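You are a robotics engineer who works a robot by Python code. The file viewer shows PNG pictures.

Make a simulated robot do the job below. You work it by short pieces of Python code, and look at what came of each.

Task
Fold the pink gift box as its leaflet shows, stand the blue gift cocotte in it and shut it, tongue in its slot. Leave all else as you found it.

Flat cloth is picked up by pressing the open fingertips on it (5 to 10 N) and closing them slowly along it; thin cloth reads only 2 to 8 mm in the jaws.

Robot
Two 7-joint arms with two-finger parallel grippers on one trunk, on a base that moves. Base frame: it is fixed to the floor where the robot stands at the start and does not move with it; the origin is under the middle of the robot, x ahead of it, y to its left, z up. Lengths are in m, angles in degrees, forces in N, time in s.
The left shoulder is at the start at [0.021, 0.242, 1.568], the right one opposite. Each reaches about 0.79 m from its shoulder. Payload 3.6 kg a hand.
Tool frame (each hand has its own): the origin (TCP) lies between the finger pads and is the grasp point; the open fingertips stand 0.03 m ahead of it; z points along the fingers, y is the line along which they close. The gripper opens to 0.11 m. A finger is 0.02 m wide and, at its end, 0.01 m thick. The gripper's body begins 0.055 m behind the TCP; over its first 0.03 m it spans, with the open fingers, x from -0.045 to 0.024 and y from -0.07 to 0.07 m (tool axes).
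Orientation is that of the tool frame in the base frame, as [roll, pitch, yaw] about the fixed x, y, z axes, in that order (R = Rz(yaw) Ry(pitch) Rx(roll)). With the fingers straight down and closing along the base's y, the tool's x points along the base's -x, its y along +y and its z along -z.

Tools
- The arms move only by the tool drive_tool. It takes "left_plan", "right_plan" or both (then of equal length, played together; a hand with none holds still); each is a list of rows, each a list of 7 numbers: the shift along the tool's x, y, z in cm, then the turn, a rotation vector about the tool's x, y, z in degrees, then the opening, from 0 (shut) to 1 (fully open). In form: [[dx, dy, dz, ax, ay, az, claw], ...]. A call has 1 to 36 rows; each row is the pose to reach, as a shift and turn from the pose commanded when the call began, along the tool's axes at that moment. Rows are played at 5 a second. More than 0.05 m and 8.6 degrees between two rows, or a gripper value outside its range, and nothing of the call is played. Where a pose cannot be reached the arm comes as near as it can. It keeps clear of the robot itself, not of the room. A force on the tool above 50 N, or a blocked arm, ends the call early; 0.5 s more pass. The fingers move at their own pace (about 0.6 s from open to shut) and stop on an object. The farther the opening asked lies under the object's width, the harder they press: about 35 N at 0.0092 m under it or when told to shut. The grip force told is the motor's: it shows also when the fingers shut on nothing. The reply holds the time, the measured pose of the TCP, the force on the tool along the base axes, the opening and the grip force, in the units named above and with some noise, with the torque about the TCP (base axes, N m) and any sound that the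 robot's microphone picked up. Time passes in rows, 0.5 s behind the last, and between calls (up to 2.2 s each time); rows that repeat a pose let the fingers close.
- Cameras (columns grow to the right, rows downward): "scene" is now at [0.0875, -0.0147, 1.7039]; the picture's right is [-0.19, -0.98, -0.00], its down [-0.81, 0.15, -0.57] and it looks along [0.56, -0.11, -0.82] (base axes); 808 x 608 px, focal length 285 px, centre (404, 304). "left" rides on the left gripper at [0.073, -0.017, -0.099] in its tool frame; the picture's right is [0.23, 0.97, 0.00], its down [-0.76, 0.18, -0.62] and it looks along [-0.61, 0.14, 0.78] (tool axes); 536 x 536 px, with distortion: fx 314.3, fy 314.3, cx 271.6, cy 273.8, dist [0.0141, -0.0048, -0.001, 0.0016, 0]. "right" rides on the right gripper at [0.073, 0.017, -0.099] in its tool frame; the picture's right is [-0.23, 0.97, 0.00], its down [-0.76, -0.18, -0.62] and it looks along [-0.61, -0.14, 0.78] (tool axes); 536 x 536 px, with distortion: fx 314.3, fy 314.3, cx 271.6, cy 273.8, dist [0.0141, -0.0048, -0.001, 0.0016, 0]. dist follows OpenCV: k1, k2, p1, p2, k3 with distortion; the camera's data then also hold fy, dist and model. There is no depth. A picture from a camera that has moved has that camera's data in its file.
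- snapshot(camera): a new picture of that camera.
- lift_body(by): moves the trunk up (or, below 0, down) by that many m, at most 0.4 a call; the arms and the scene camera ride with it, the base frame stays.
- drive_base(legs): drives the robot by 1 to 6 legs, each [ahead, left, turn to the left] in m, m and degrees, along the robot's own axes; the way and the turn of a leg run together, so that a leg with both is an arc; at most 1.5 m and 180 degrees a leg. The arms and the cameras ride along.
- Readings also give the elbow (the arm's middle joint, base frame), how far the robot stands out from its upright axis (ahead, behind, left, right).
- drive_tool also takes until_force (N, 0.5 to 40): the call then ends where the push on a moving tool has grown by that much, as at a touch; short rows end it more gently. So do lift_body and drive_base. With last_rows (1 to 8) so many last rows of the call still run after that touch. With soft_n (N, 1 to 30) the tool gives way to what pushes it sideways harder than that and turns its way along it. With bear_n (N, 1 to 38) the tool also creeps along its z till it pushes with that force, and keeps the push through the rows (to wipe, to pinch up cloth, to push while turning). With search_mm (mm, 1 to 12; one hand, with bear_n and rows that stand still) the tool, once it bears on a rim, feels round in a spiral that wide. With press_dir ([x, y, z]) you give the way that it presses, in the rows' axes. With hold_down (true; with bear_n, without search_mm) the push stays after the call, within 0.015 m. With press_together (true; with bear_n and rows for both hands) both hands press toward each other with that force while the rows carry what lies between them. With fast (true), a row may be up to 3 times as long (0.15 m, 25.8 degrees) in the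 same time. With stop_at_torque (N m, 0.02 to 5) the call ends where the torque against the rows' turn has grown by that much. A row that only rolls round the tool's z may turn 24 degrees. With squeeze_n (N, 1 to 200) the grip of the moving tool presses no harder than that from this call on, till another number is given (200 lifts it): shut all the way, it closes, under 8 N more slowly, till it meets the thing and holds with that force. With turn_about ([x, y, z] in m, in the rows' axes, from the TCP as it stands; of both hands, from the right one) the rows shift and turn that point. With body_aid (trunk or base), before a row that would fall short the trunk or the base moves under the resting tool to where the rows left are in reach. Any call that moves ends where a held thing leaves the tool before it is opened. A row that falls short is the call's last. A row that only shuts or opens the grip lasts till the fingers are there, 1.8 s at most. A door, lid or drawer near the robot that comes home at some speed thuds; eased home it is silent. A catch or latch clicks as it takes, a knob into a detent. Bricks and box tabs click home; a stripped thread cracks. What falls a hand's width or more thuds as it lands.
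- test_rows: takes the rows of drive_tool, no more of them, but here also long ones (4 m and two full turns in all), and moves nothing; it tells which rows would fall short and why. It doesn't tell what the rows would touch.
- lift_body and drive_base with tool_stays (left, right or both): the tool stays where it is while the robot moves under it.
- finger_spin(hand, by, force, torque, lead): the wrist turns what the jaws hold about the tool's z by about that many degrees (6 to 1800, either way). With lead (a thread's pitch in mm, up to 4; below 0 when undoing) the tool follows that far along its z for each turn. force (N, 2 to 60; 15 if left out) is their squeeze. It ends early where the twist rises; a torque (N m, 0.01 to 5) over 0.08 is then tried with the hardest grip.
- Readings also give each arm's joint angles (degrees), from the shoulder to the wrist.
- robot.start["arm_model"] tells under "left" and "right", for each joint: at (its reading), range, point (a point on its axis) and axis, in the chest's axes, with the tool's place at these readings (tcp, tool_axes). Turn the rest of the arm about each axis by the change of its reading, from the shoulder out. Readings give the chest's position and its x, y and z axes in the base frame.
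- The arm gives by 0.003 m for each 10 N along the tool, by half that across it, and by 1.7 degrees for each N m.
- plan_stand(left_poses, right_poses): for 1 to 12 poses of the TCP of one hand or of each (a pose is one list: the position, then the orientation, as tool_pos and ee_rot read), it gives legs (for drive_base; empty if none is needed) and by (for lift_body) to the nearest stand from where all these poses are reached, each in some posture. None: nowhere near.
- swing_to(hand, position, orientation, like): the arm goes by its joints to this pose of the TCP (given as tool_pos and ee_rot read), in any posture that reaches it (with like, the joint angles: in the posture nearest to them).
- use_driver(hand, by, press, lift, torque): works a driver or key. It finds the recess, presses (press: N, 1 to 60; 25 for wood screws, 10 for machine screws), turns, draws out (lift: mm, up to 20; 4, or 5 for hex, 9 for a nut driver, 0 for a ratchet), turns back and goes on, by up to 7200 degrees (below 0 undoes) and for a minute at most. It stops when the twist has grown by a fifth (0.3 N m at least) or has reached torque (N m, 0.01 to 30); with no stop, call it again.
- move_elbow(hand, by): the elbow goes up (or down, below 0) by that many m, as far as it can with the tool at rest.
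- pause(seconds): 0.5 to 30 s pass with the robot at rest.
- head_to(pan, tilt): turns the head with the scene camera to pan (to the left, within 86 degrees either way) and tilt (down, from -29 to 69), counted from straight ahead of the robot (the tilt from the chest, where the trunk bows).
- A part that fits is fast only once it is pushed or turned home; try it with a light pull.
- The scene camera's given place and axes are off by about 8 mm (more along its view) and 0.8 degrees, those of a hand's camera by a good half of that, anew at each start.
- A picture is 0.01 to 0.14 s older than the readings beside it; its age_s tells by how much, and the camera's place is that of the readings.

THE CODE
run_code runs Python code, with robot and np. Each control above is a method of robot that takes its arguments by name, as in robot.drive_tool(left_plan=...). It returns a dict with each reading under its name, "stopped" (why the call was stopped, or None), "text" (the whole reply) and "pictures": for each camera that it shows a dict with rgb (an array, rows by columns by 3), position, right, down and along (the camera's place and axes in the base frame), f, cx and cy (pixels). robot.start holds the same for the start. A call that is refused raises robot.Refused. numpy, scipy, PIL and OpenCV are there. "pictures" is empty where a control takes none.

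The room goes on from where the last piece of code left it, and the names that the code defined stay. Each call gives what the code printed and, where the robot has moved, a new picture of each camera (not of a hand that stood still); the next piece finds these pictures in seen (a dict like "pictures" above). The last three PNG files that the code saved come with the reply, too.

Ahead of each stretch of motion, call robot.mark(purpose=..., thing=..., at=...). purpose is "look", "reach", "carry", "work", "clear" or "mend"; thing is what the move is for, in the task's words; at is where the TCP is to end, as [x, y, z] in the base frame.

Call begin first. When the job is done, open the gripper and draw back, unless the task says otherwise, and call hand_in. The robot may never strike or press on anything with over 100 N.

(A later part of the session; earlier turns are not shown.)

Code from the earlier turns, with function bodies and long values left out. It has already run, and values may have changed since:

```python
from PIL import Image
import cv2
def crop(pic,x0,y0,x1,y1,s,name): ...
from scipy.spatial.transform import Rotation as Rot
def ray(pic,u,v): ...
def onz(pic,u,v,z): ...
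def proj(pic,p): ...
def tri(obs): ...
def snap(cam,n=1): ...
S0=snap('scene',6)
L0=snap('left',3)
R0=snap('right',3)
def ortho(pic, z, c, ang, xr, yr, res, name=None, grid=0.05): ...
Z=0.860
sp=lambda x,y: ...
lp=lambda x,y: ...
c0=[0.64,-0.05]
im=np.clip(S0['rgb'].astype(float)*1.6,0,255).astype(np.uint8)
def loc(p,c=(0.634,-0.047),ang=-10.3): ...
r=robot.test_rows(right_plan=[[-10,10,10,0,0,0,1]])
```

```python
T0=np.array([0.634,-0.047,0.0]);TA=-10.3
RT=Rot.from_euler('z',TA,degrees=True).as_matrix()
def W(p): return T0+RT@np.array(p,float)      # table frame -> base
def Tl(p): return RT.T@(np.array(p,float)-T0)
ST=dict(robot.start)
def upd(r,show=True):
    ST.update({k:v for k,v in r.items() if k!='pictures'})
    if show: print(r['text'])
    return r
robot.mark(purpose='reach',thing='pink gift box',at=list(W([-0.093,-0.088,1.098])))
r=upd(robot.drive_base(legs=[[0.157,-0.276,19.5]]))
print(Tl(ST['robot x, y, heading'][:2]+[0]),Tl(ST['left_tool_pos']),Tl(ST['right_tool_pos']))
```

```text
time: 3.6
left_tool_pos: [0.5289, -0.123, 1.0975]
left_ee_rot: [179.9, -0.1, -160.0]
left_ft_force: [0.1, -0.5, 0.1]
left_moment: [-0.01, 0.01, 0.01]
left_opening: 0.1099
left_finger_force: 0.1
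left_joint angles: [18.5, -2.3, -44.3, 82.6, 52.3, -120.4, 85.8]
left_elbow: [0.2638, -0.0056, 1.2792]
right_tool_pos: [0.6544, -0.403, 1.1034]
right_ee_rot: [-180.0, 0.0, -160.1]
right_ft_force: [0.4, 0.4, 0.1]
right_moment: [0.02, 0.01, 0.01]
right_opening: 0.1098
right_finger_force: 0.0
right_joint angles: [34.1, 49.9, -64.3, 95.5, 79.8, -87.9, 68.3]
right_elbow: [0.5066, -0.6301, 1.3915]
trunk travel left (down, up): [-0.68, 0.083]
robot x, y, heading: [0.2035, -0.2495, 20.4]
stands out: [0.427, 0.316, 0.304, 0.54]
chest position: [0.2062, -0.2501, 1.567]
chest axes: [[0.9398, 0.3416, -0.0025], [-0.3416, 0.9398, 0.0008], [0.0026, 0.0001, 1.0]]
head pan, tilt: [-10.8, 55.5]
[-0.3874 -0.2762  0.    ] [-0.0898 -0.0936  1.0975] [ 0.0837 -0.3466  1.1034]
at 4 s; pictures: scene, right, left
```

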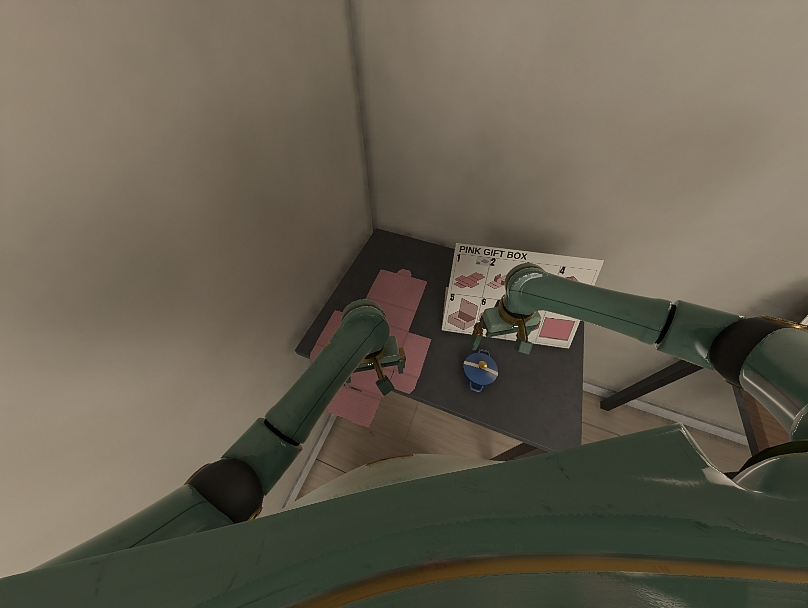

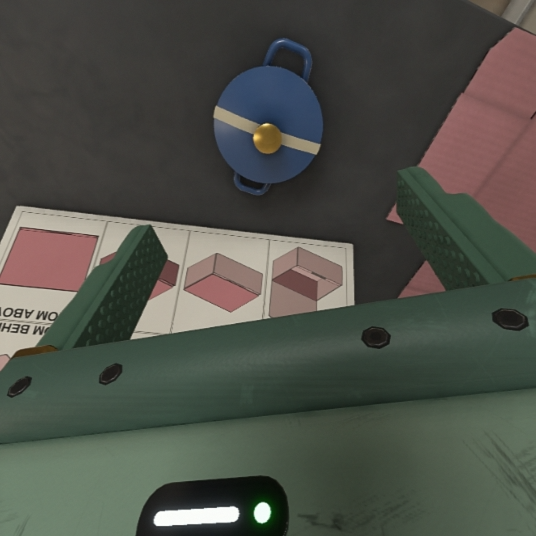

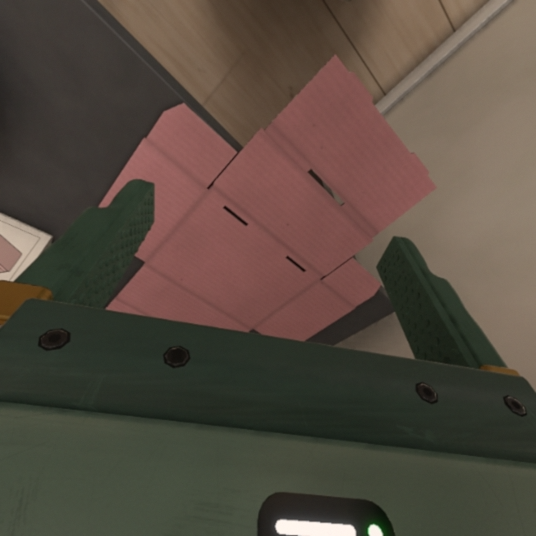

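```python
S1=snap('scene',4);L1=snap('left',4);R1=snap('right',4)
ortho(L1,Z,T0,TA,(-0.2,0.25),(-0.22,0.25),0.0004,'a.png')
ortho(R1,Z,T0,TA,(-0.1,0.3),(-0.45,0.0),0.0004,'b.png')
im=R1['rgb'][::-1,::-1];crop(im,170,150,536,340,4,'c.png')
```

```text
at 4 s; pictures: a.png, b.png, c.png
```

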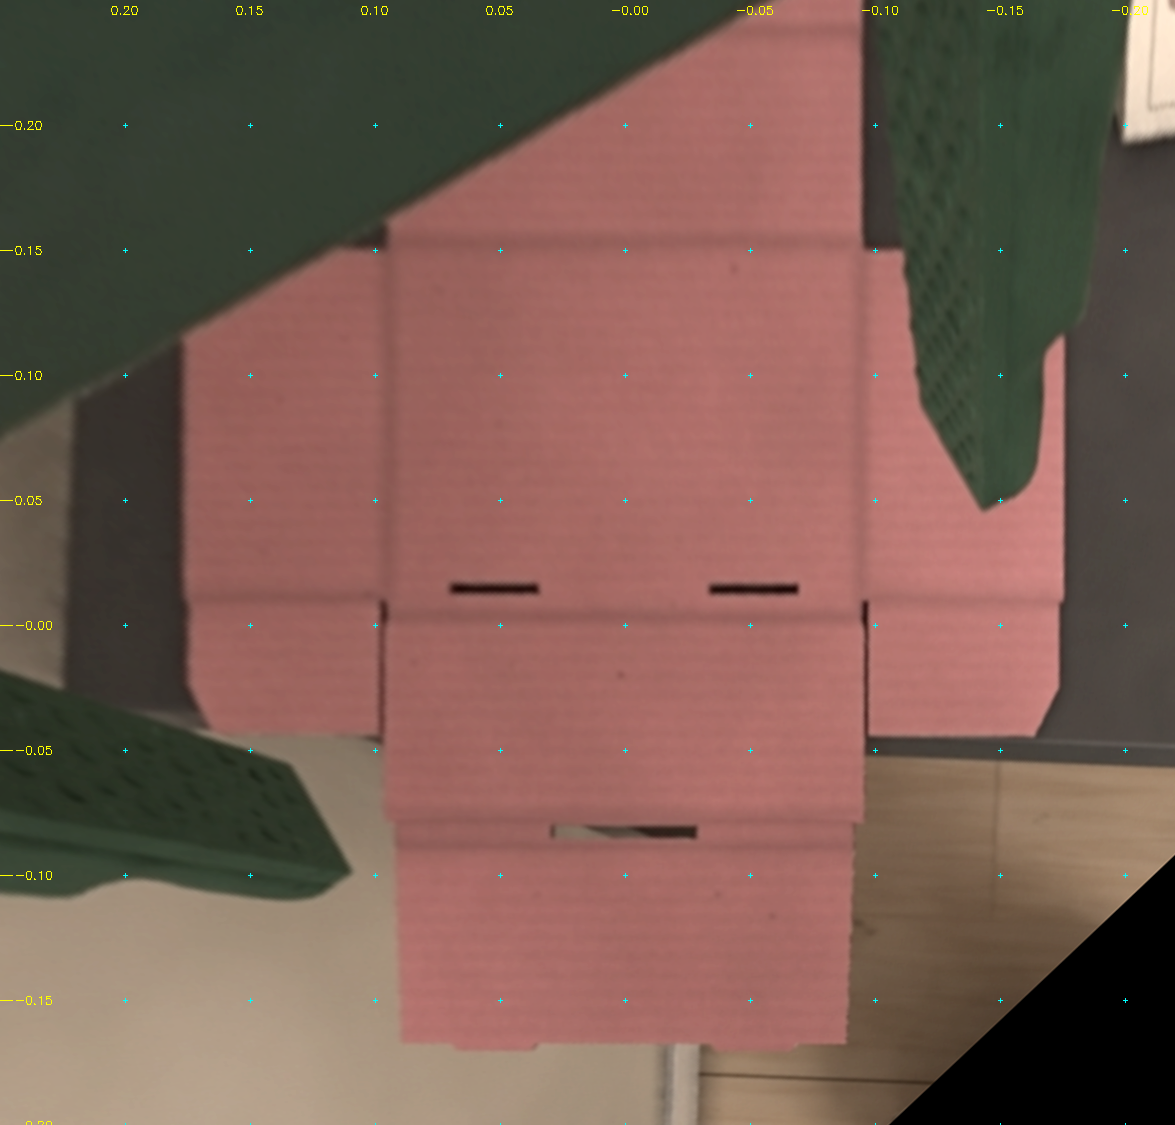

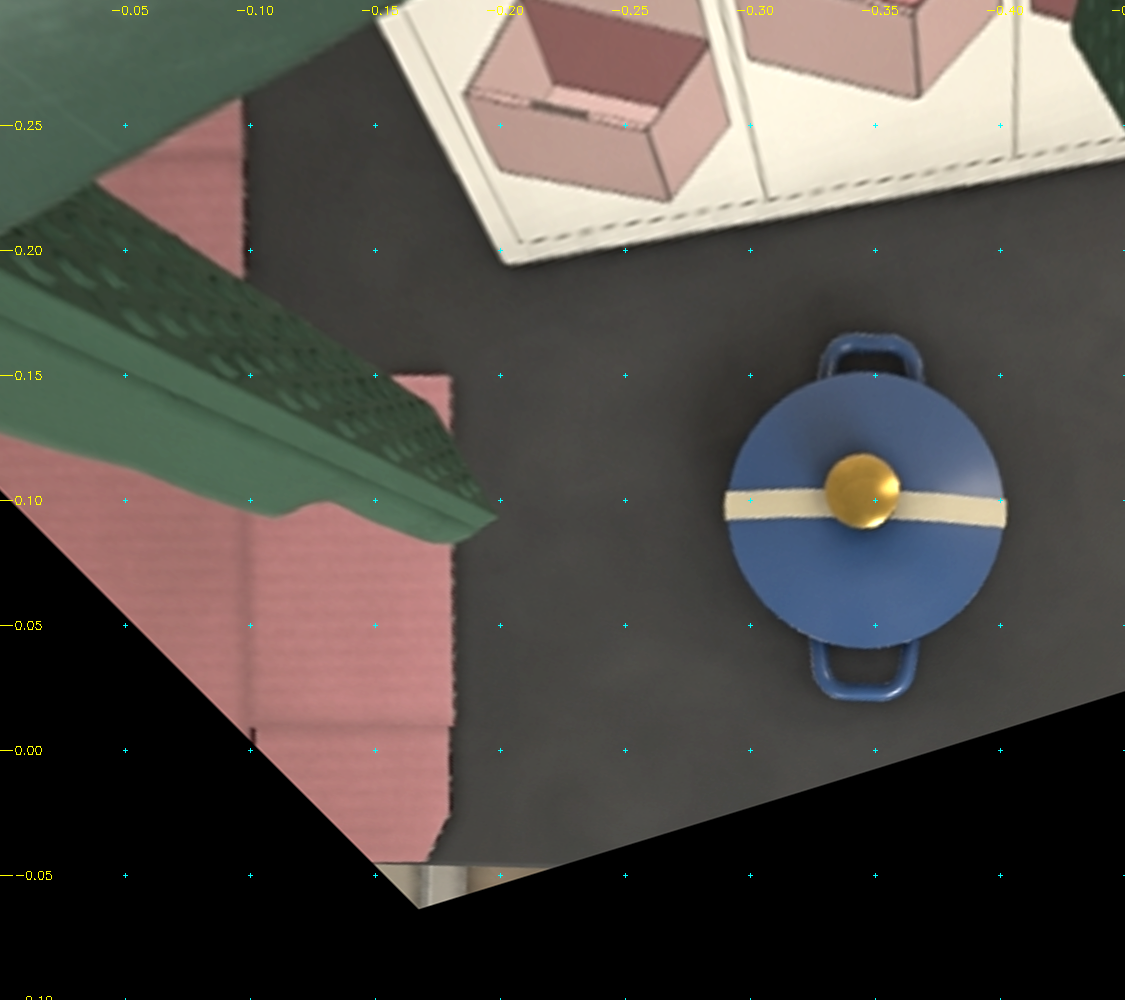

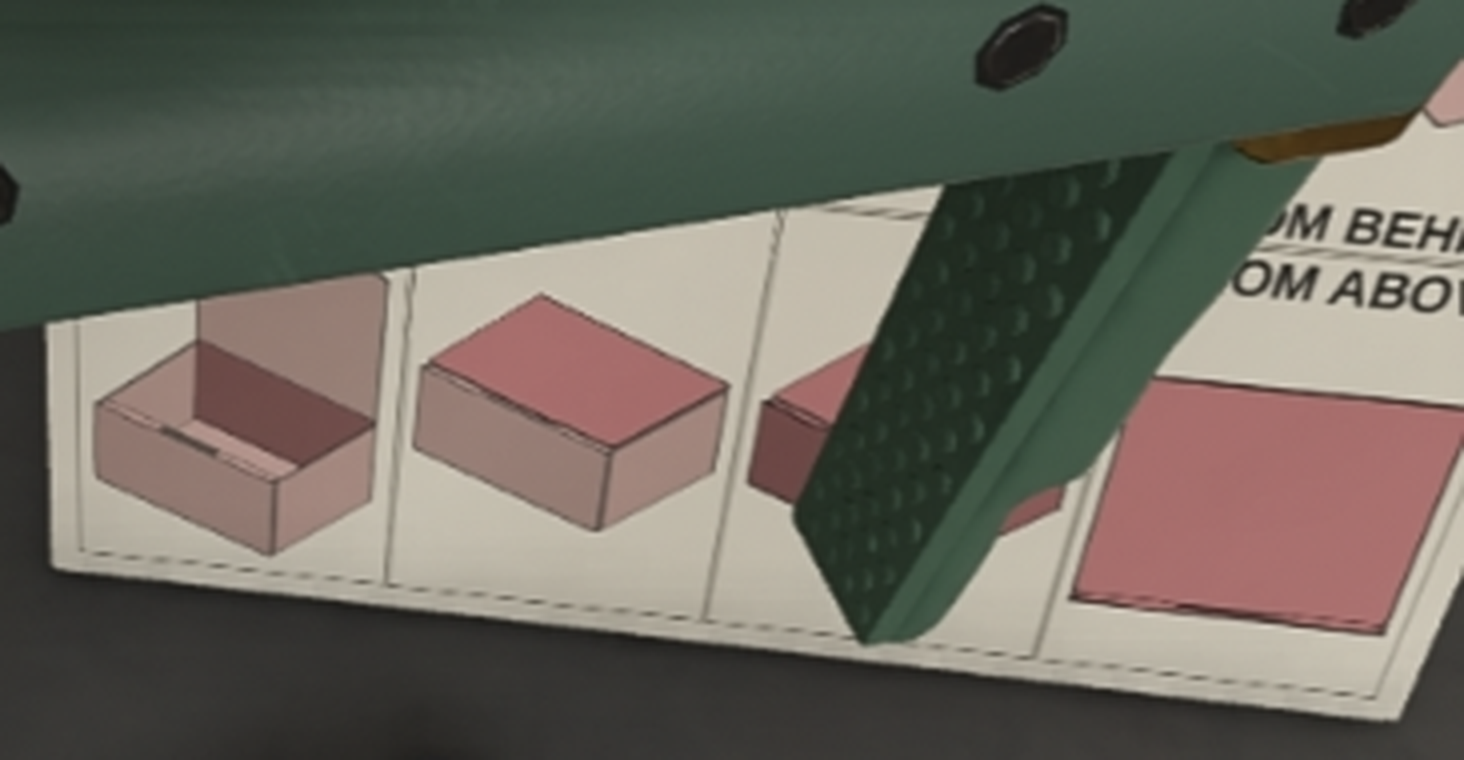

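```python
from scipy.spatial.transform import Slerp
from scipy.optimize import least_squares
D0=np.diag([-1.,1,-1])
def rx(a): return Rot.from_euler('x',a,degrees=True).as_matrix()
def ry(a): return Rot.from_euler('y',a,degrees=True).as_matrix()
def rz(a): return Rot.from_euler('z',a,degrees=True).as_matrix()
def ori(yaw=0,lx=0,ly=0): return rx(-ly)@ry(lx)@rz(yaw)@D0
CLAW={'left':1.0,'right':1.0}
def meas(h):
    return Tl(ST[h+'_tool_pos']),RT.T@Rot.from_euler('xyz',ST[h+'_ee_rot'],degrees=True).as_matrix()
def tipof(h):
    p,R=meas(h);return p+R@np.array([0,0,0.03])
def pose(tip,R,op,off=(0,0,0.03)):   # tool point off at tip; op in m
    return (np.array(tip,float)-R@np.array(off,float),R,op/0.11)
def here(h): return (*meas(h),CLAW[h])
def seg(a,b,v=0.03,w=8.0,n=None):
    ang=np.degrees(Rot.from_matrix(a[1].T@b[1]).magnitude())
    if n is None: n=max(1,int(np.ceil(max(np.linalg.norm(b[0]-a[0])/v,ang/w))))
    s=Slerp([0,1],Rot.from_matrix([a[1],b[1]]))
    return [(a[0]+(b[0]-a[0])*t,s(t).as_matrix(),a[2]+(b[2]-a[2])*t) for t in np.arange(1,n+1)/n]
def path(h,wps,v=0.03,w=8.0,start=None):
    cur=start or here(h);out=[]
    for b in wps: out+=seg(cur,b,v,w);cur=b
    return out
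def torows(h,ps,start=None):
    p0,R0=(start or here(h))[:2]
    return [[*(float(x) for x in R0.T@(p-p0)*100),*(float(x) for x in Rot.from_matrix(R0.T@R).as_rotvec(degrees=True)),float(np.clip(c,0,1))] for p,R,c in ps]
def mk(left,right,ls=None,rs=None):
    n=max(len(left or []),len(right or []));kw={}
    if left: kw['left_plan']=torows('left',left+[left[-1]]*(n-len(left)),ls)
    if right: kw['right_plan']=torows('right',right+[right[-1]]*(n-len(right)),rs)
    return kw
KNOWN=set(robot.start.keys())
def status(r=None):
    if r is not None:
        print('t',r.get('time'),'stopped:',r['stopped'],{k:v for k,v in r.items() if k not in KNOWN})
    for h in ('left','right'):
        p,R=meas(h)
        print(' ',h,'tip',tipof(h),'z',R[:,2].round(2),'F',(RT.T@ST[h+'_ft_force']).round(1),'M',(RT.T@ST[h+'_moment']).round(2),'op',ST[h+'_opening'],ST[h+'_finger_force'],'elb',Tl(ST[h+'_elbow']).round(2),'q',np.round(ST[h+'_joint angles']))
def run(left=None,right=None,ls=None,rs=None,**kw):
    r=robot.drive_tool(**mk(left,right,ls,rs),**kw);upd(r,False)
    if left: CLAW['left']=left[-1][2]
    if right: CLAW['right']=right[-1][2]
    status(r);return r
def test(left=None,right=None):
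    print('test:',robot.test_rows(**mk(left,right))['text'])
def mark(purpose,thing,p): robot.mark(purpose=purpose,thing=thing,at=[float(x) for x in W(p[0] if isinstance(p,tuple) else p)])
mark('reach','pink gift box',meas('left')[0]-[0,0,0.1])
r=upd(robot.lift_body(by=-0.10),False);status(r)
r=upd(robot.lift_body(by=-0.17,tool_stays='both'),False);status(r)
print(ST['stands out'],Tl(ST['chest position']),ST['chest axes'])
```

```text
t 5.4 stopped: None {}
  left tip [-0.0909 -0.0935  0.9682] z [-0.  0. -1.] F [-0.3 -0.7  1.1] M [0.03 0.01 0.01] op 0.1099 0.1 elb [-0.37 -0.02  1.18] q [  18.   -2.  -44.   83.   52. -121.   86.]
  right tip [ 0.0829 -0.3459  0.9745] z [ 0. -0. -1.] F [ 0.4 -0.6 -0.3] M [0.02 0.02 0.02] op 0.1098 0.1 elb [-0.02 -0.6   1.29] q [ 33.  50. -62.  96.  79. -89.  68.]
t 6.6 stopped: None {'left hand out of reach, approached as far as the arm can': 'row 1'}
  left tip [-0.0907 -0.0931  0.967 ] z [-0.  0. -1.] F [-0.2 -0.5  0.4] M [-0.03 -0.02 -0.03] op 0.1099 0.1 elb [-0.37 -0.04  1.13] q [  17.   -5.  -40.   92.   58. -136.   93.]
  right tip [ 0.0822 -0.3461  0.9736] z [ 0.  0. -1.] F [-0.6  0.5 -0.6] M [-0.02  0.02  0.  ] op 0.1098 0.0 elb [-0.01 -0.61  1.26] q [ 36.  54. -62. 104.  85. -95.  74.]
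[0.424, 0.316, 0.301, 0.555] [-0.3815 -0.2718  1.4209] [[0.9397, 0.3415, -0.0185], [-0.3416, 0.9399, 0.0003], [0.0175, 0.0061, 0.9998]]
at 7 s; pictures: scene, right, left
```

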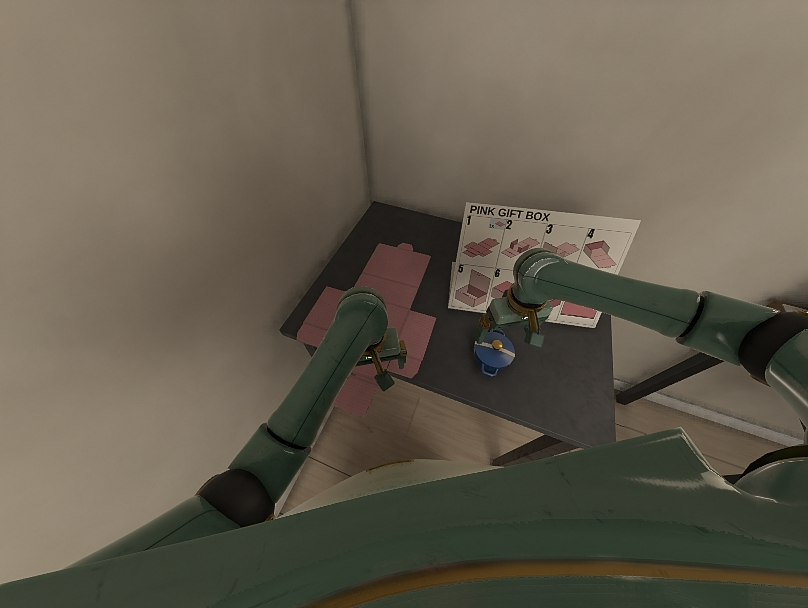

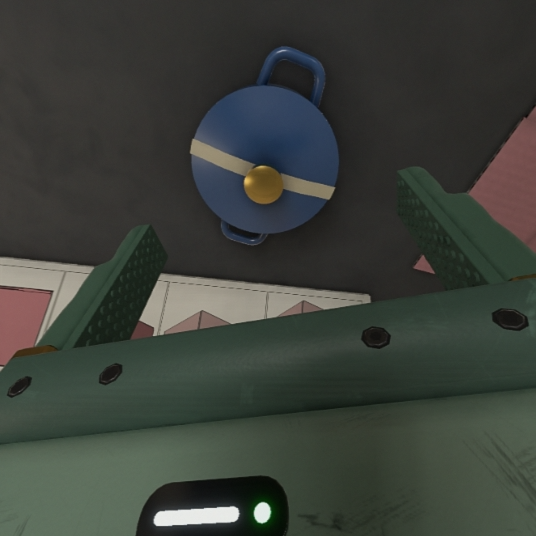

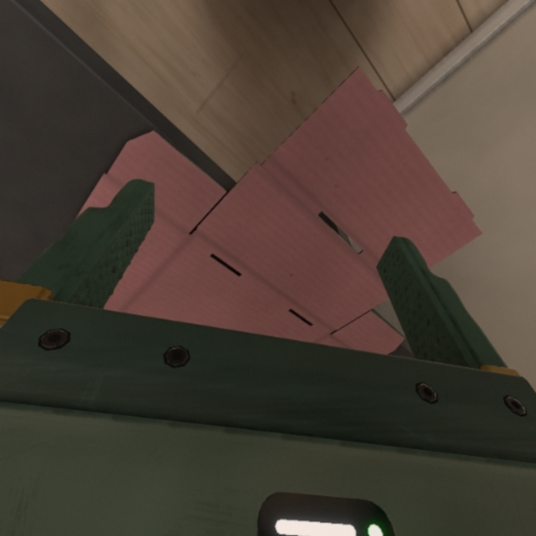

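```python
S2=snap('scene',4);L2=snap('left',4);R2=snap('right',4)
crop(S2,440,195,650,335,6,'a.png')
AM=robot.start['arm_model']
def fk(h,q,allp=False):
    m=AM[h];R=np.eye(3);t=np.zeros(3);pts=[]
    for i in range(7):
        p=np.array(m['point'][i]);a=np.array(m['axis'][i]);a=a/np.linalg.norm(a)
        pts.append(R@p+t)
        Ri=Rot.from_rotvec(a*np.radians(q[i]-m['at'][i])).as_matrix()
        t=R@(p-Ri@p)+t;R=R@Ri
    C=np.array(ST['chest axes']).T;c=np.array(ST['chest position'])+DC
    P=Tl(c+C@(R@np.array(m['tcp'])+t));RR=RT.T@C@R@np.array(m['tool_axes']).T
    if allp: return P,RR,[Tl(c+C@p) for p in pts]
    return P,RR
DC=np.zeros(3)
for h in ('left','right'):
    P,RR,pts=fk(h,ST[h+'_joint angles'],True);print(P,meas(h)[0],pts[3],Tl(ST[h+'_elbow']),pts[1])
def ik(h,ps,q0=None):
    q0=np.array(q0 if q0 is not None else ST[h+'_joint angles'],float);rg=np.array(AM[h]['range'])
    def f(q):
        P,RR=fk(h,q);return np.r_[(P-ps[0])*1000,Rot.from_matrix(RR.T@ps[1]).as_rotvec(degrees=True)*3,(q-q0)*0.01]
    s=least_squares(f,np.clip(q0,rg[:,0]+.1,rg[:,1]-.1),bounds=(rg[:,0],rg[:,1]))
    pts=fk(h,s.x,True)[2]
    return s.x.round(0),round(float(np.linalg.norm(s.fun[:6])),1),pts[3].round(2),pts[5].round(2)
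DC=np.array([0,0,-0.12])
for h,ps in [('left',pose([0.05,0.03,0.86],ori(0,-15),0.06)),('left',pose([-0.055,0.12,0.845],ori(0,-10,22),0.04)),('left',pose([-0.19,-0.04,0.845],ori(0,-45,0),0.04)),('left',pose([0.0,-0.04,1.0],ori(0,-15,0),0.04)),('right',pose([-0.06,-0.2,0.845],ori(0,0,-28),0.04)),('right',pose([0.08,-0.06,0.86],ori(90,0,-20),0.04))]:
    print(h,ik(h,ps))
DC=np.zeros(3)
# cocotte
def fitcirc(pic,mask,z):
    cs,_=cv2.findContours(mask.astype(np.uint8),cv2.RETR_EXTERNAL,cv2.CHAIN_APPROX_NONE);c=max(cs,key=len)[:,0]+0.5
    P=np.array([Tl(onz(pic,u,v,z))[:2] for u,v in c])
    s=least_squares(lambda x:np.linalg.norm(P-x[:2],axis=1)-x[2],[*P.mean(0),0.03],loss='cauchy',f_scale=0.0007);return s.x
for z in (0.895,0.905,0.915,0.925,0.935):
    o=[]
    for pic in (R1,R2):
        im=pic['rgb'].astype(int);blue=(im[...,2]>im[...,0]+20)&(im[...,2]>im[...,1]+8);gold=(im[...,0]>im[...,2]*1.7)&(im[...,1]>im[...,2]*1.3);gold[260:]=0
        bl=cv2.morphologyEx(blue.astype(np.uint8),cv2.MORPH_CLOSE,np.ones((21,21)))
        o+=[fitcirc(pic,bl,z),fitcirc(pic,gold,z)]
    print(z,'lid',o[0],o[2],'knob',o[1],o[3])
```

```text
[-0.092  -0.0917  0.9963] [-0.0907 -0.0931  0.997 ] [-0.3709 -0.0397  1.1299] [-0.3697 -0.0365  1.1315] [-0.4866 -0.0529  1.4208]
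[ 0.0818 -0.3454  1.0041] [ 0.0822 -0.3461  1.0036] [-0.012  -0.6109  1.2622] [-0.0097 -0.6139  1.2611] [-0.2429 -0.4705  1.4208]
left (array([ 40.,   2., -42.,  65.,  54., -96.,  35.]), 0.0, array([-0.3 ,  0.05,  1.07]), array([-0.01,  0.03,  1.07]))
left (array([  31.,   11.,  -14.,   67.,   78., -114.,   19.]), 0.0, array([-0.36,  0.08,  1.05]), array([-0.09,  0.2 ,  1.05]))
left (array([  4.,  45., -67., 124.,  -0., -60.,  71.]), 0.0, array([-0.57,  0.13,  1.06]), array([-0.35, -0.04,  1.  ]))
left (array([  35.,   -5.,  -35.,   98.,   76., -149.,   72.]), 0.0, array([-0.3 ,  0.01,  1.06]), array([-0.06, -0.04,  1.21]))
right (array([ 14.,  40., -53., 118.,  56., -75., 108.]), 0.0, array([-0.09, -0.59,  1.06]), array([-0.06, -0.3 ,  1.04]))
right (array([ 50.,  17., -66.,  72.,  77., -78.,   8.]), 0.0, array([-0.  , -0.41,  1.11]), array([ 0.08, -0.14,  1.07]))
0.895 lid [ 0.0872 -0.3484  0.0492] [ 0.0855 -0.3505  0.0485] knob [ 0.0946 -0.3469  0.0126] [ 0.0965 -0.3484  0.0132]
0.905 lid [ 0.0847 -0.3491  0.0476] [ 0.0819 -0.3514  0.0462] knob [ 0.092  -0.3476  0.0122] [ 0.0924 -0.3494  0.0126]
0.915 lid [ 0.0823 -0.3497  0.046 ] [ 0.0783 -0.3523  0.0438] knob [ 0.0893 -0.3484  0.0118] [ 0.0882 -0.3504  0.0119]
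0.925 lid [ 0.0799 -0.3504  0.0444] [ 0.0747 -0.3532  0.0415] knob [ 0.0866 -0.3491  0.0113] [ 0.0841 -0.3514  0.0113]
0.935 lid [ 0.0775 -0.351   0.0428] [ 0.0711 -0.3541  0.0392] knob [ 0.084  -0.3498  0.0109] [ 0.08   -0.3524  0.0107]
at 7 s; pictures: a.png
```

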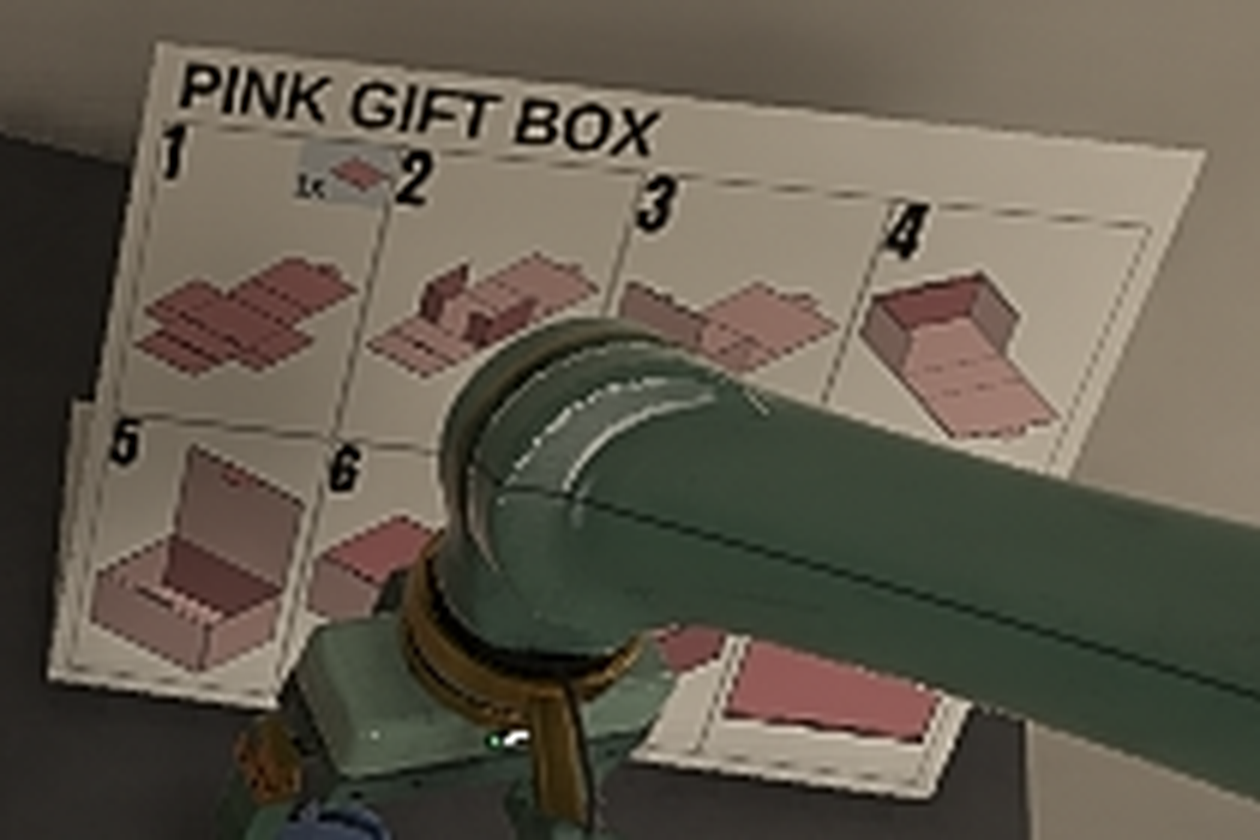

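```python
a=pose([0.06,0.03,0.985],ori(0,-18),0.06);b=pose([-0.07,-0.25,0.985],ori(0,0,-28),0.045)
pl=seg(here('left'),a,n=7);pr=seg(here('right'),b,n=7)
test(pl,pr)
mark('reach','pink gift box',a[0]-[0,0,0.11])
r=run(pl,pr)
if not r['stopped'] and np.linalg.norm(meas('left')[0]-a[0])<0.004:
    r=upd(robot.lift_body(by=-0.105),False);status(r)
print(ST['stands out'],Tl(ST['chest position']),ST['chest axes'])
```

```text
test: every row is in reach
t 8.5 stopped: None {"left joints allow a turn about the tool's z of": [220.0, -130.0], "right joints allow a turn about the tool's z of": [100.0, -340.0]}
  left tip [0.0593 0.0302 0.9843] z [ 0.31 -0.   -0.95] F [-0.2  0.2 -0.8] M [ 0.01 -0.02  0.  ] op 0.0599 0.2 elb [-0.3   0.05  1.2 ] q [ 41.   3. -44.  66.  54. -92.  35.]
  right tip [-0.0691 -0.2506  0.986 ] z [-0.    0.47 -0.88] F [-0.1  0.1 -0.4] M [ 0.   -0.01 -0.01] op 0.0449 0.0 elb [-0.07 -0.64  1.22] q [ 14.  52. -57. 127.  55. -70. 112.]
t 10.4 stopped: None {}
  left tip [0.0599 0.0296 0.8806] z [ 0.31 -0.   -0.95] F [-0.2 -0.2  0.2] M [ 0.02 -0.03  0.01] op 0.0599 0.0 elb [-0.29  0.03  1.07] q [ 37.  -1. -33.  71.  47. -98.  32.]
  right tip [-0.0702 -0.2496  0.8811] z [-0.    0.47 -0.88] F [-0.5 -0.4 -0.7] M [ 0.01 -0.02 -0.03] op 0.0449 0.0 elb [-0.09 -0.64  1.1 ] q [  8.  50. -49. 129.  54. -73. 110.]
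[0.568, 0.316, 0.304, 0.54] [-0.3699 -0.2657  1.3164] [[0.9384, 0.341, -0.0562], [-0.3415, 0.9399, 0.0001], [0.0528, 0.0191, 0.9984]]
at 10 s; pictures: scene, right, left
```

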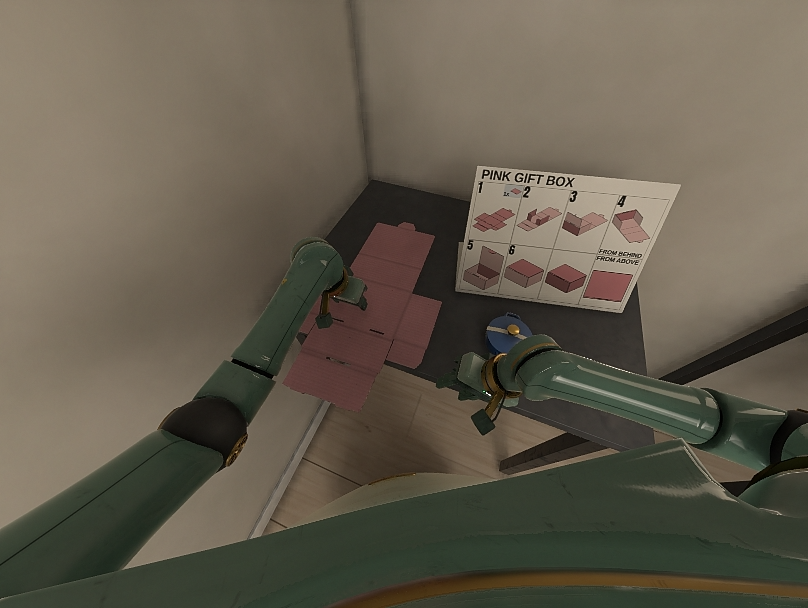

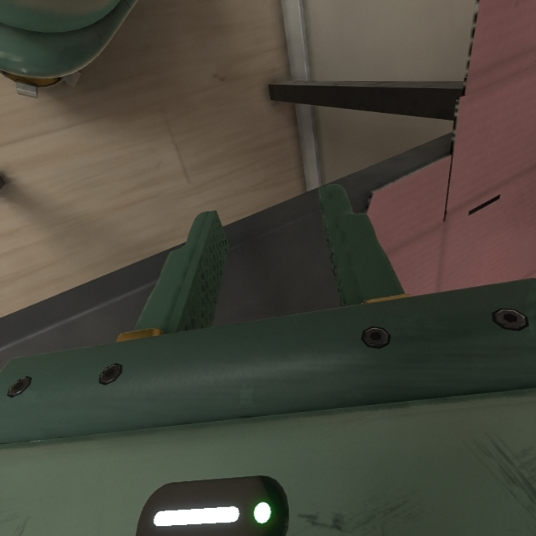

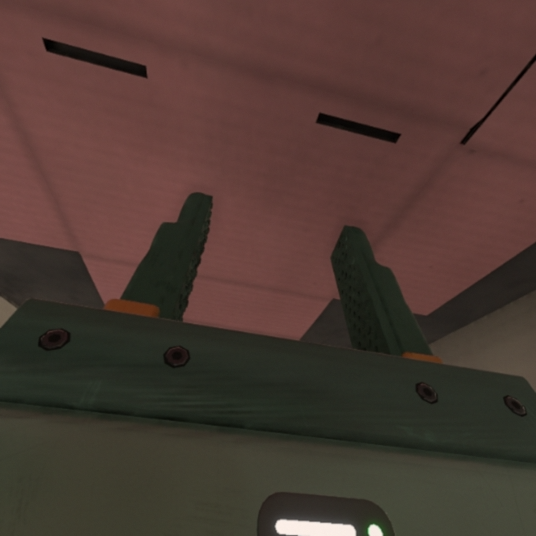

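```python
S3=snap('scene',4);L3=snap('left',4);R3=snap('right',4)
crop(S3,450,160,690,320,6,'a.png')
def toolcam(h,pic):
    p,R=meas(h);Rb=RT@R;pb=W(p);q=dict(pic)
    q['position']=Rb.T@(pic['position']-pb)
    for k in('right','down','along'): q[k]=Rb.T@pic[k]
    return q
TC={'left':toolcam('left',L3),'right':toolcam('right',R3)}
print({k:TC['left'][k] for k in('position','right','down','along')})
def onplane(pic,u,v,ax,val):
    o,d=ray(pic,u,v);return o+d*(val-o[ax])/d[ax]
crop(L3,90,170,470,380,4,'b.png')
crop(L0,360,220,536,400,6,'c.png')
```

```text
{'position': array([ 0.0729, -0.0169, -0.0986]), 'right': array([ 0.2295,  0.9733, -0.0012]), 'down': array([-0.761 ,  0.1787, -0.6238]), 'along': array([-0.6069,  0.144 ,  0.7816])}
at 10 s; pictures: a.png, b.png, c.png
```

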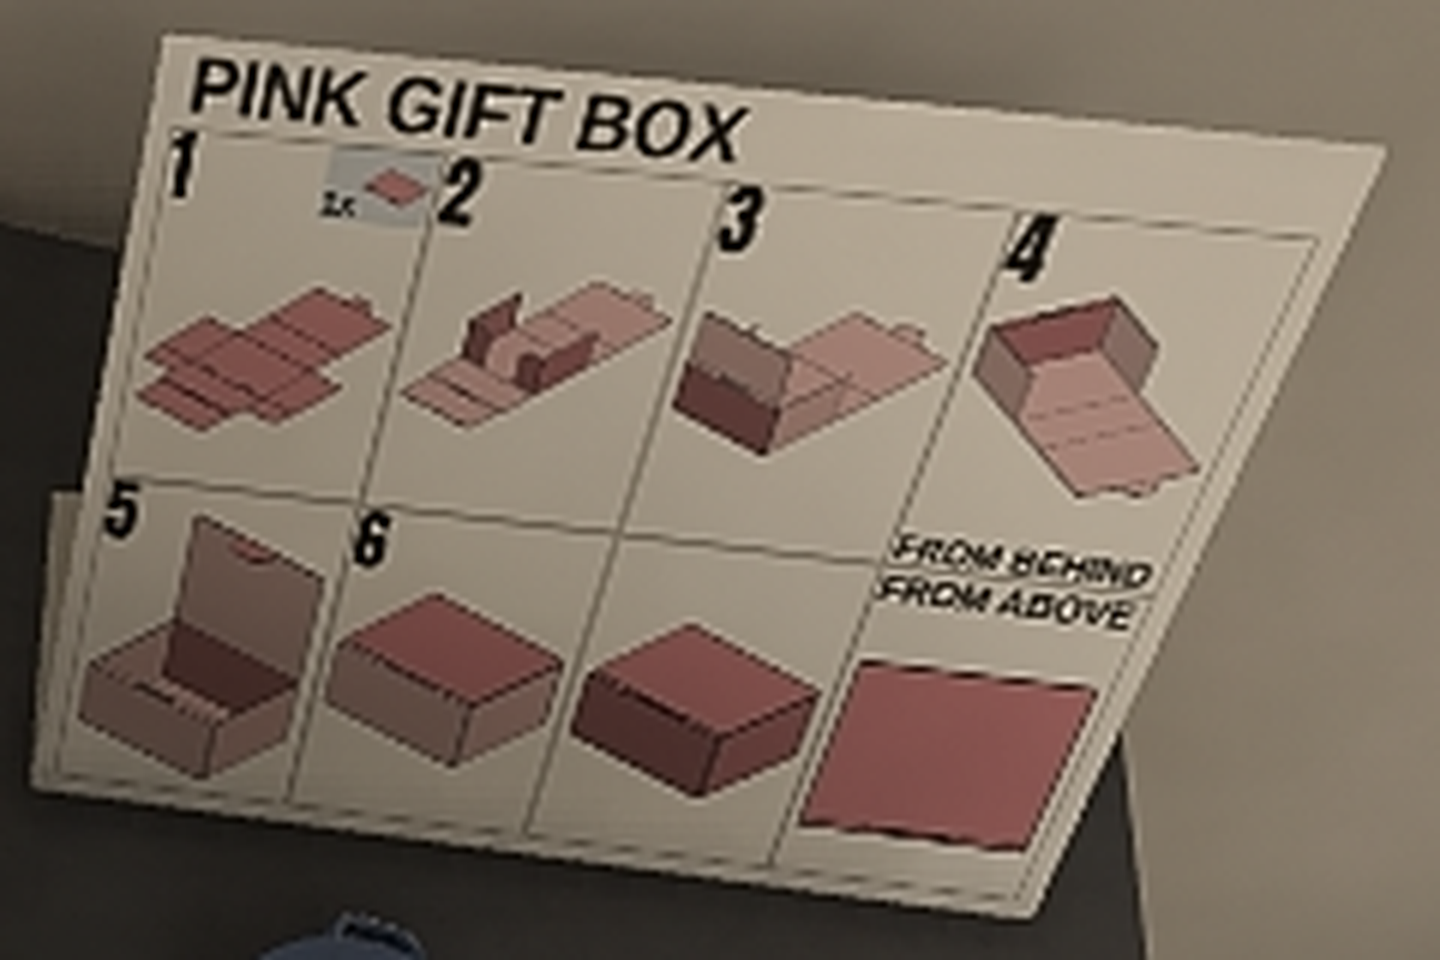

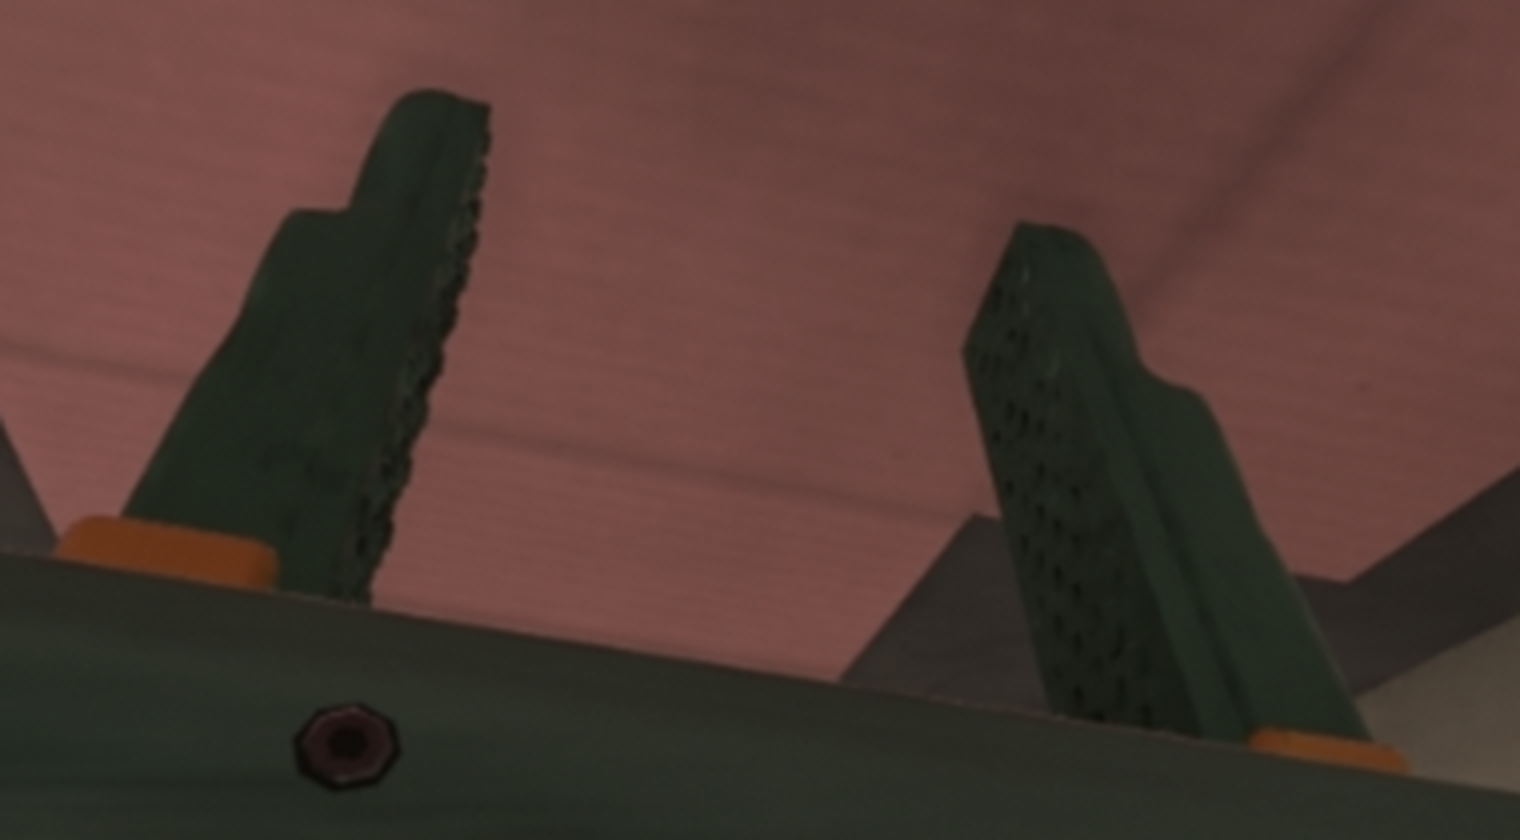

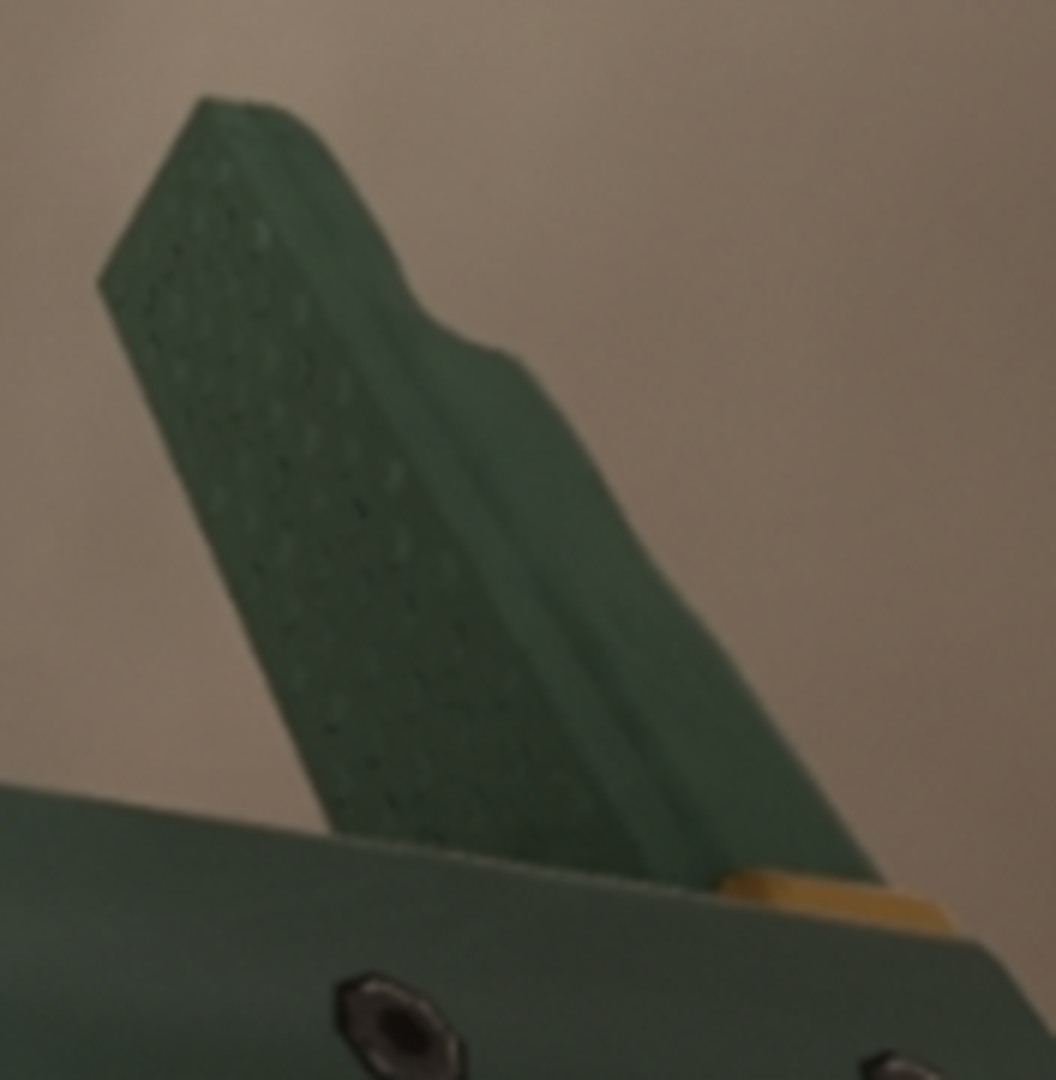

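```python
t=TC['left']
for (x,y) in [(1019,221),(963,350)]: print('op60',onplane(t,90+x/4,170+y/4,1,0.03),onplane(t,90+x/4,170+y/4,2,0.03))
for (x,y) in [(202,96),(97,283)]: print('op110',onplane(t,360+x/6,220+y/6,1,0.055),onplane(t,360+x/6,220+y/6,2,0.03))
for (x,y) in [(490,103),(430,89),(395,105),(350,207),(290,212),(235,320),(122,516),(55,550),(370,605)]: print('prof',onplane(t,90+x/4,170+y/4,0,0.01))
a=pose([0.06,0.03,0.852],ori(0,-18),0.06)
mark('reach','pink gift box',a)
r=run(seg(here('left'),a,v=0.004),until_force=4)
```

```text
op60 [0.0131 0.03   0.0217] [0.009  0.0332 0.03  ]
op60 [-0.0046  0.03    0.0217] [-0.01    0.0333  0.03  ]
op110 [0.0114 0.055  0.0248] [0.0087 0.058  0.03  ]
op110 [-0.0071  0.055   0.0248] [-0.0104  0.058   0.03  ]
prof [ 0.01   -0.0283  0.0291]
prof [ 0.01   -0.0348  0.0294]
prof [ 0.01   -0.0375  0.0241]
prof [ 0.01   -0.0372  0.0027]
prof [ 0.01   -0.0418 -0.0001]
prof [ 0.01   -0.0415 -0.017 ]
prof [ 0.01   -0.042  -0.0394]
prof [ 0.01   -0.0446 -0.0431]
prof [ 0.01   -0.0253 -0.0436]
t 12.6 stopped: stopped in row 8 (left hand): the force on the tool changed by as much as was asked; the commanded pose now lies on the row's line, as far along as the tool got {"left joints allow a turn about the tool's z of": [220.0, -80.0], 'stopped in row 8 (left hand)': "the force on the tool changed by as much as was asked; the commanded pose now lies on the row's line, as far along as the tool got"}
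  left tip [0.0597 0.0318 0.8558] z [ 0.31 -0.   -0.95] F [-0.2  0.7  1.7] M [ 0.05 -0.02  0.  ] op 0.0602 0.0 elb [-0.3   0.03  1.07] q [ 37.  -1. -35.  66.  44. -92.  29.]
  right tip [-0.0702 -0.2504  0.88  ] z [-0.    0.46 -0.89] F [-0.4  0.  -0.1] M [-0.02  0.04 -0.01] op 0.0449 0.1 elb [-0.09 -0.64  1.1 ] q [  8.  50. -49. 129.  54. -73. 110.]
at 13 s; pictures: scene, left
```

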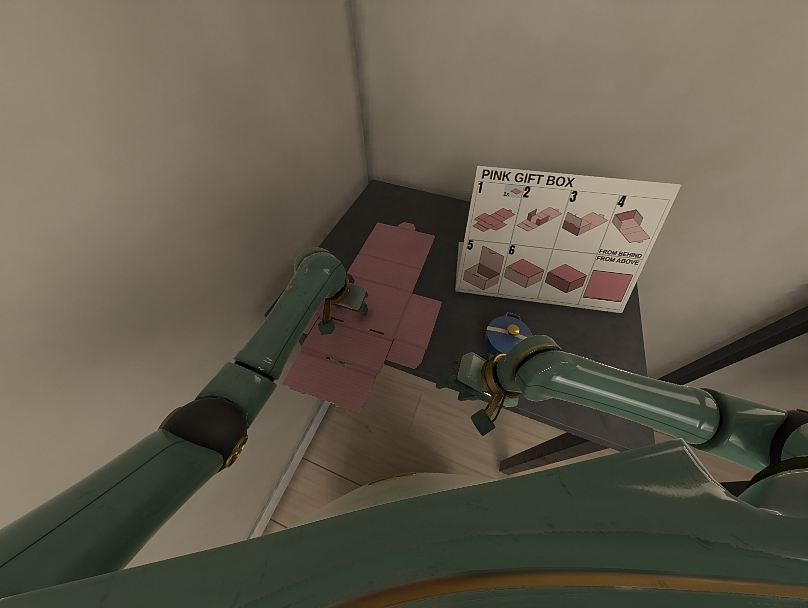

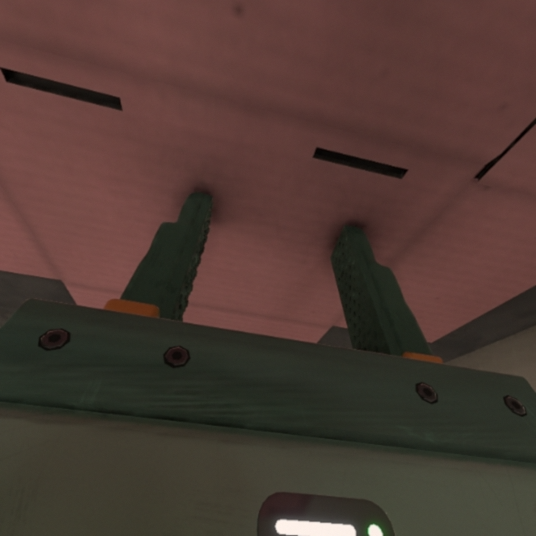

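```python
S4=snap('scene',4);L4=snap('left',4)
ZF=0.853
CAL={'left':np.zeros(6),'right':np.zeros(6),'scene':np.zeros(6)}
def cor(pic,cam,c=None):
    c=CAL[cam] if c is None else c
    A=np.stack([pic['right'],pic['down'],pic['along']],1);q=dict(pic)
    u,_,vt=np.linalg.svd(A);A=u@vt
    q['position']=Tl(pic['position']+A@c[:3]);B=RT.T@A@Rot.from_rotvec(c[3:]).as_matrix()
    q['right'],q['down'],q['along']=B.T
    return q   # camera in table frame
def samp(im,uv): 
    uv=np.asarray(uv,np.float32)-0.5
    return cv2.remap(im.astype(np.float32),uv[...,0],uv[...,1],cv2.INTER_LINEAR)
G=dict(wf=0.098,wb=0.097,ws=0.1795,we=0.178,xe=-0.049,xs=0.150,xl=0.383,s0=0.0085,s1=0.013,y0=0.035,y1=0.071,cs=0.096,cb=0.152,cl=0.237,ce=0.006)
def edges(g):
    E=[]
    for s in(1,-1):
        E+=[((0.012,s*g['ws']),(0.144,s*g['ws']),(0,s),'e'),((-0.025,s*g['we']),(0.002,s*g['we']),(0,s),'e'),((g['xs'],s*0.103),(g['xs'],s*0.174),(1,0),'e'),
            ((0.158,s*g['wb']),(0.375,s*g['wb']),(0,s),'e'),((g['xl'],s*0.035),(g['xl'],s*0.09),(1,0),'e'),((g['xe'],s*0.104),(g['xe'],s*0.163),(-1,0),'e'),
            ((g['s0'],s*0.039),(g['s0'],s*0.067),(1,0),'s'),((g['s1'],s*0.039),(g['s1'],s*0.067),(-1,0),'s'),
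            ((g['s0']+.0017,s*g['y0']),(g['s1']-.0017,s*g['y0']),(0,s),'s'),((g['s0']+.0017,s*g['y1']),(g['s1']-.0017,s*g['y1']),(0,-s),'s'),
            ((0.02,s*g['cs']),(0.14,s*g['cs']),(0,s),'c'),((g['ce'],s*0.11),(g['ce'],s*0.17),(1,0),'c')]
    E+=[((0,-0.03),(0,0.03),(1,0),'c'),((g['cb'],-0.085),(g['cb'],0.085),(1,0),'c'),((g['cl'],-0.085),(g['cl'],0.085),(1,0),'c')]
    return E
def b2t(bp,xy,z=None):
    xy=np.atleast_2d(xy);P=np.c_[xy,np.zeros(len(xy))]@rz(bp[2]).T+[bp[0],bp[1],ZF if z is None else z];return P
for nm,pic in (('a',L3),('b',L4),('c',L2)):
    ortho(pic,ZF,T0,TA,(-0.06,0.26),(-0.2,0.2),0.0004,nm+'.png')
```

```text
at 13 s; pictures: a.png, b.png, c.png
```

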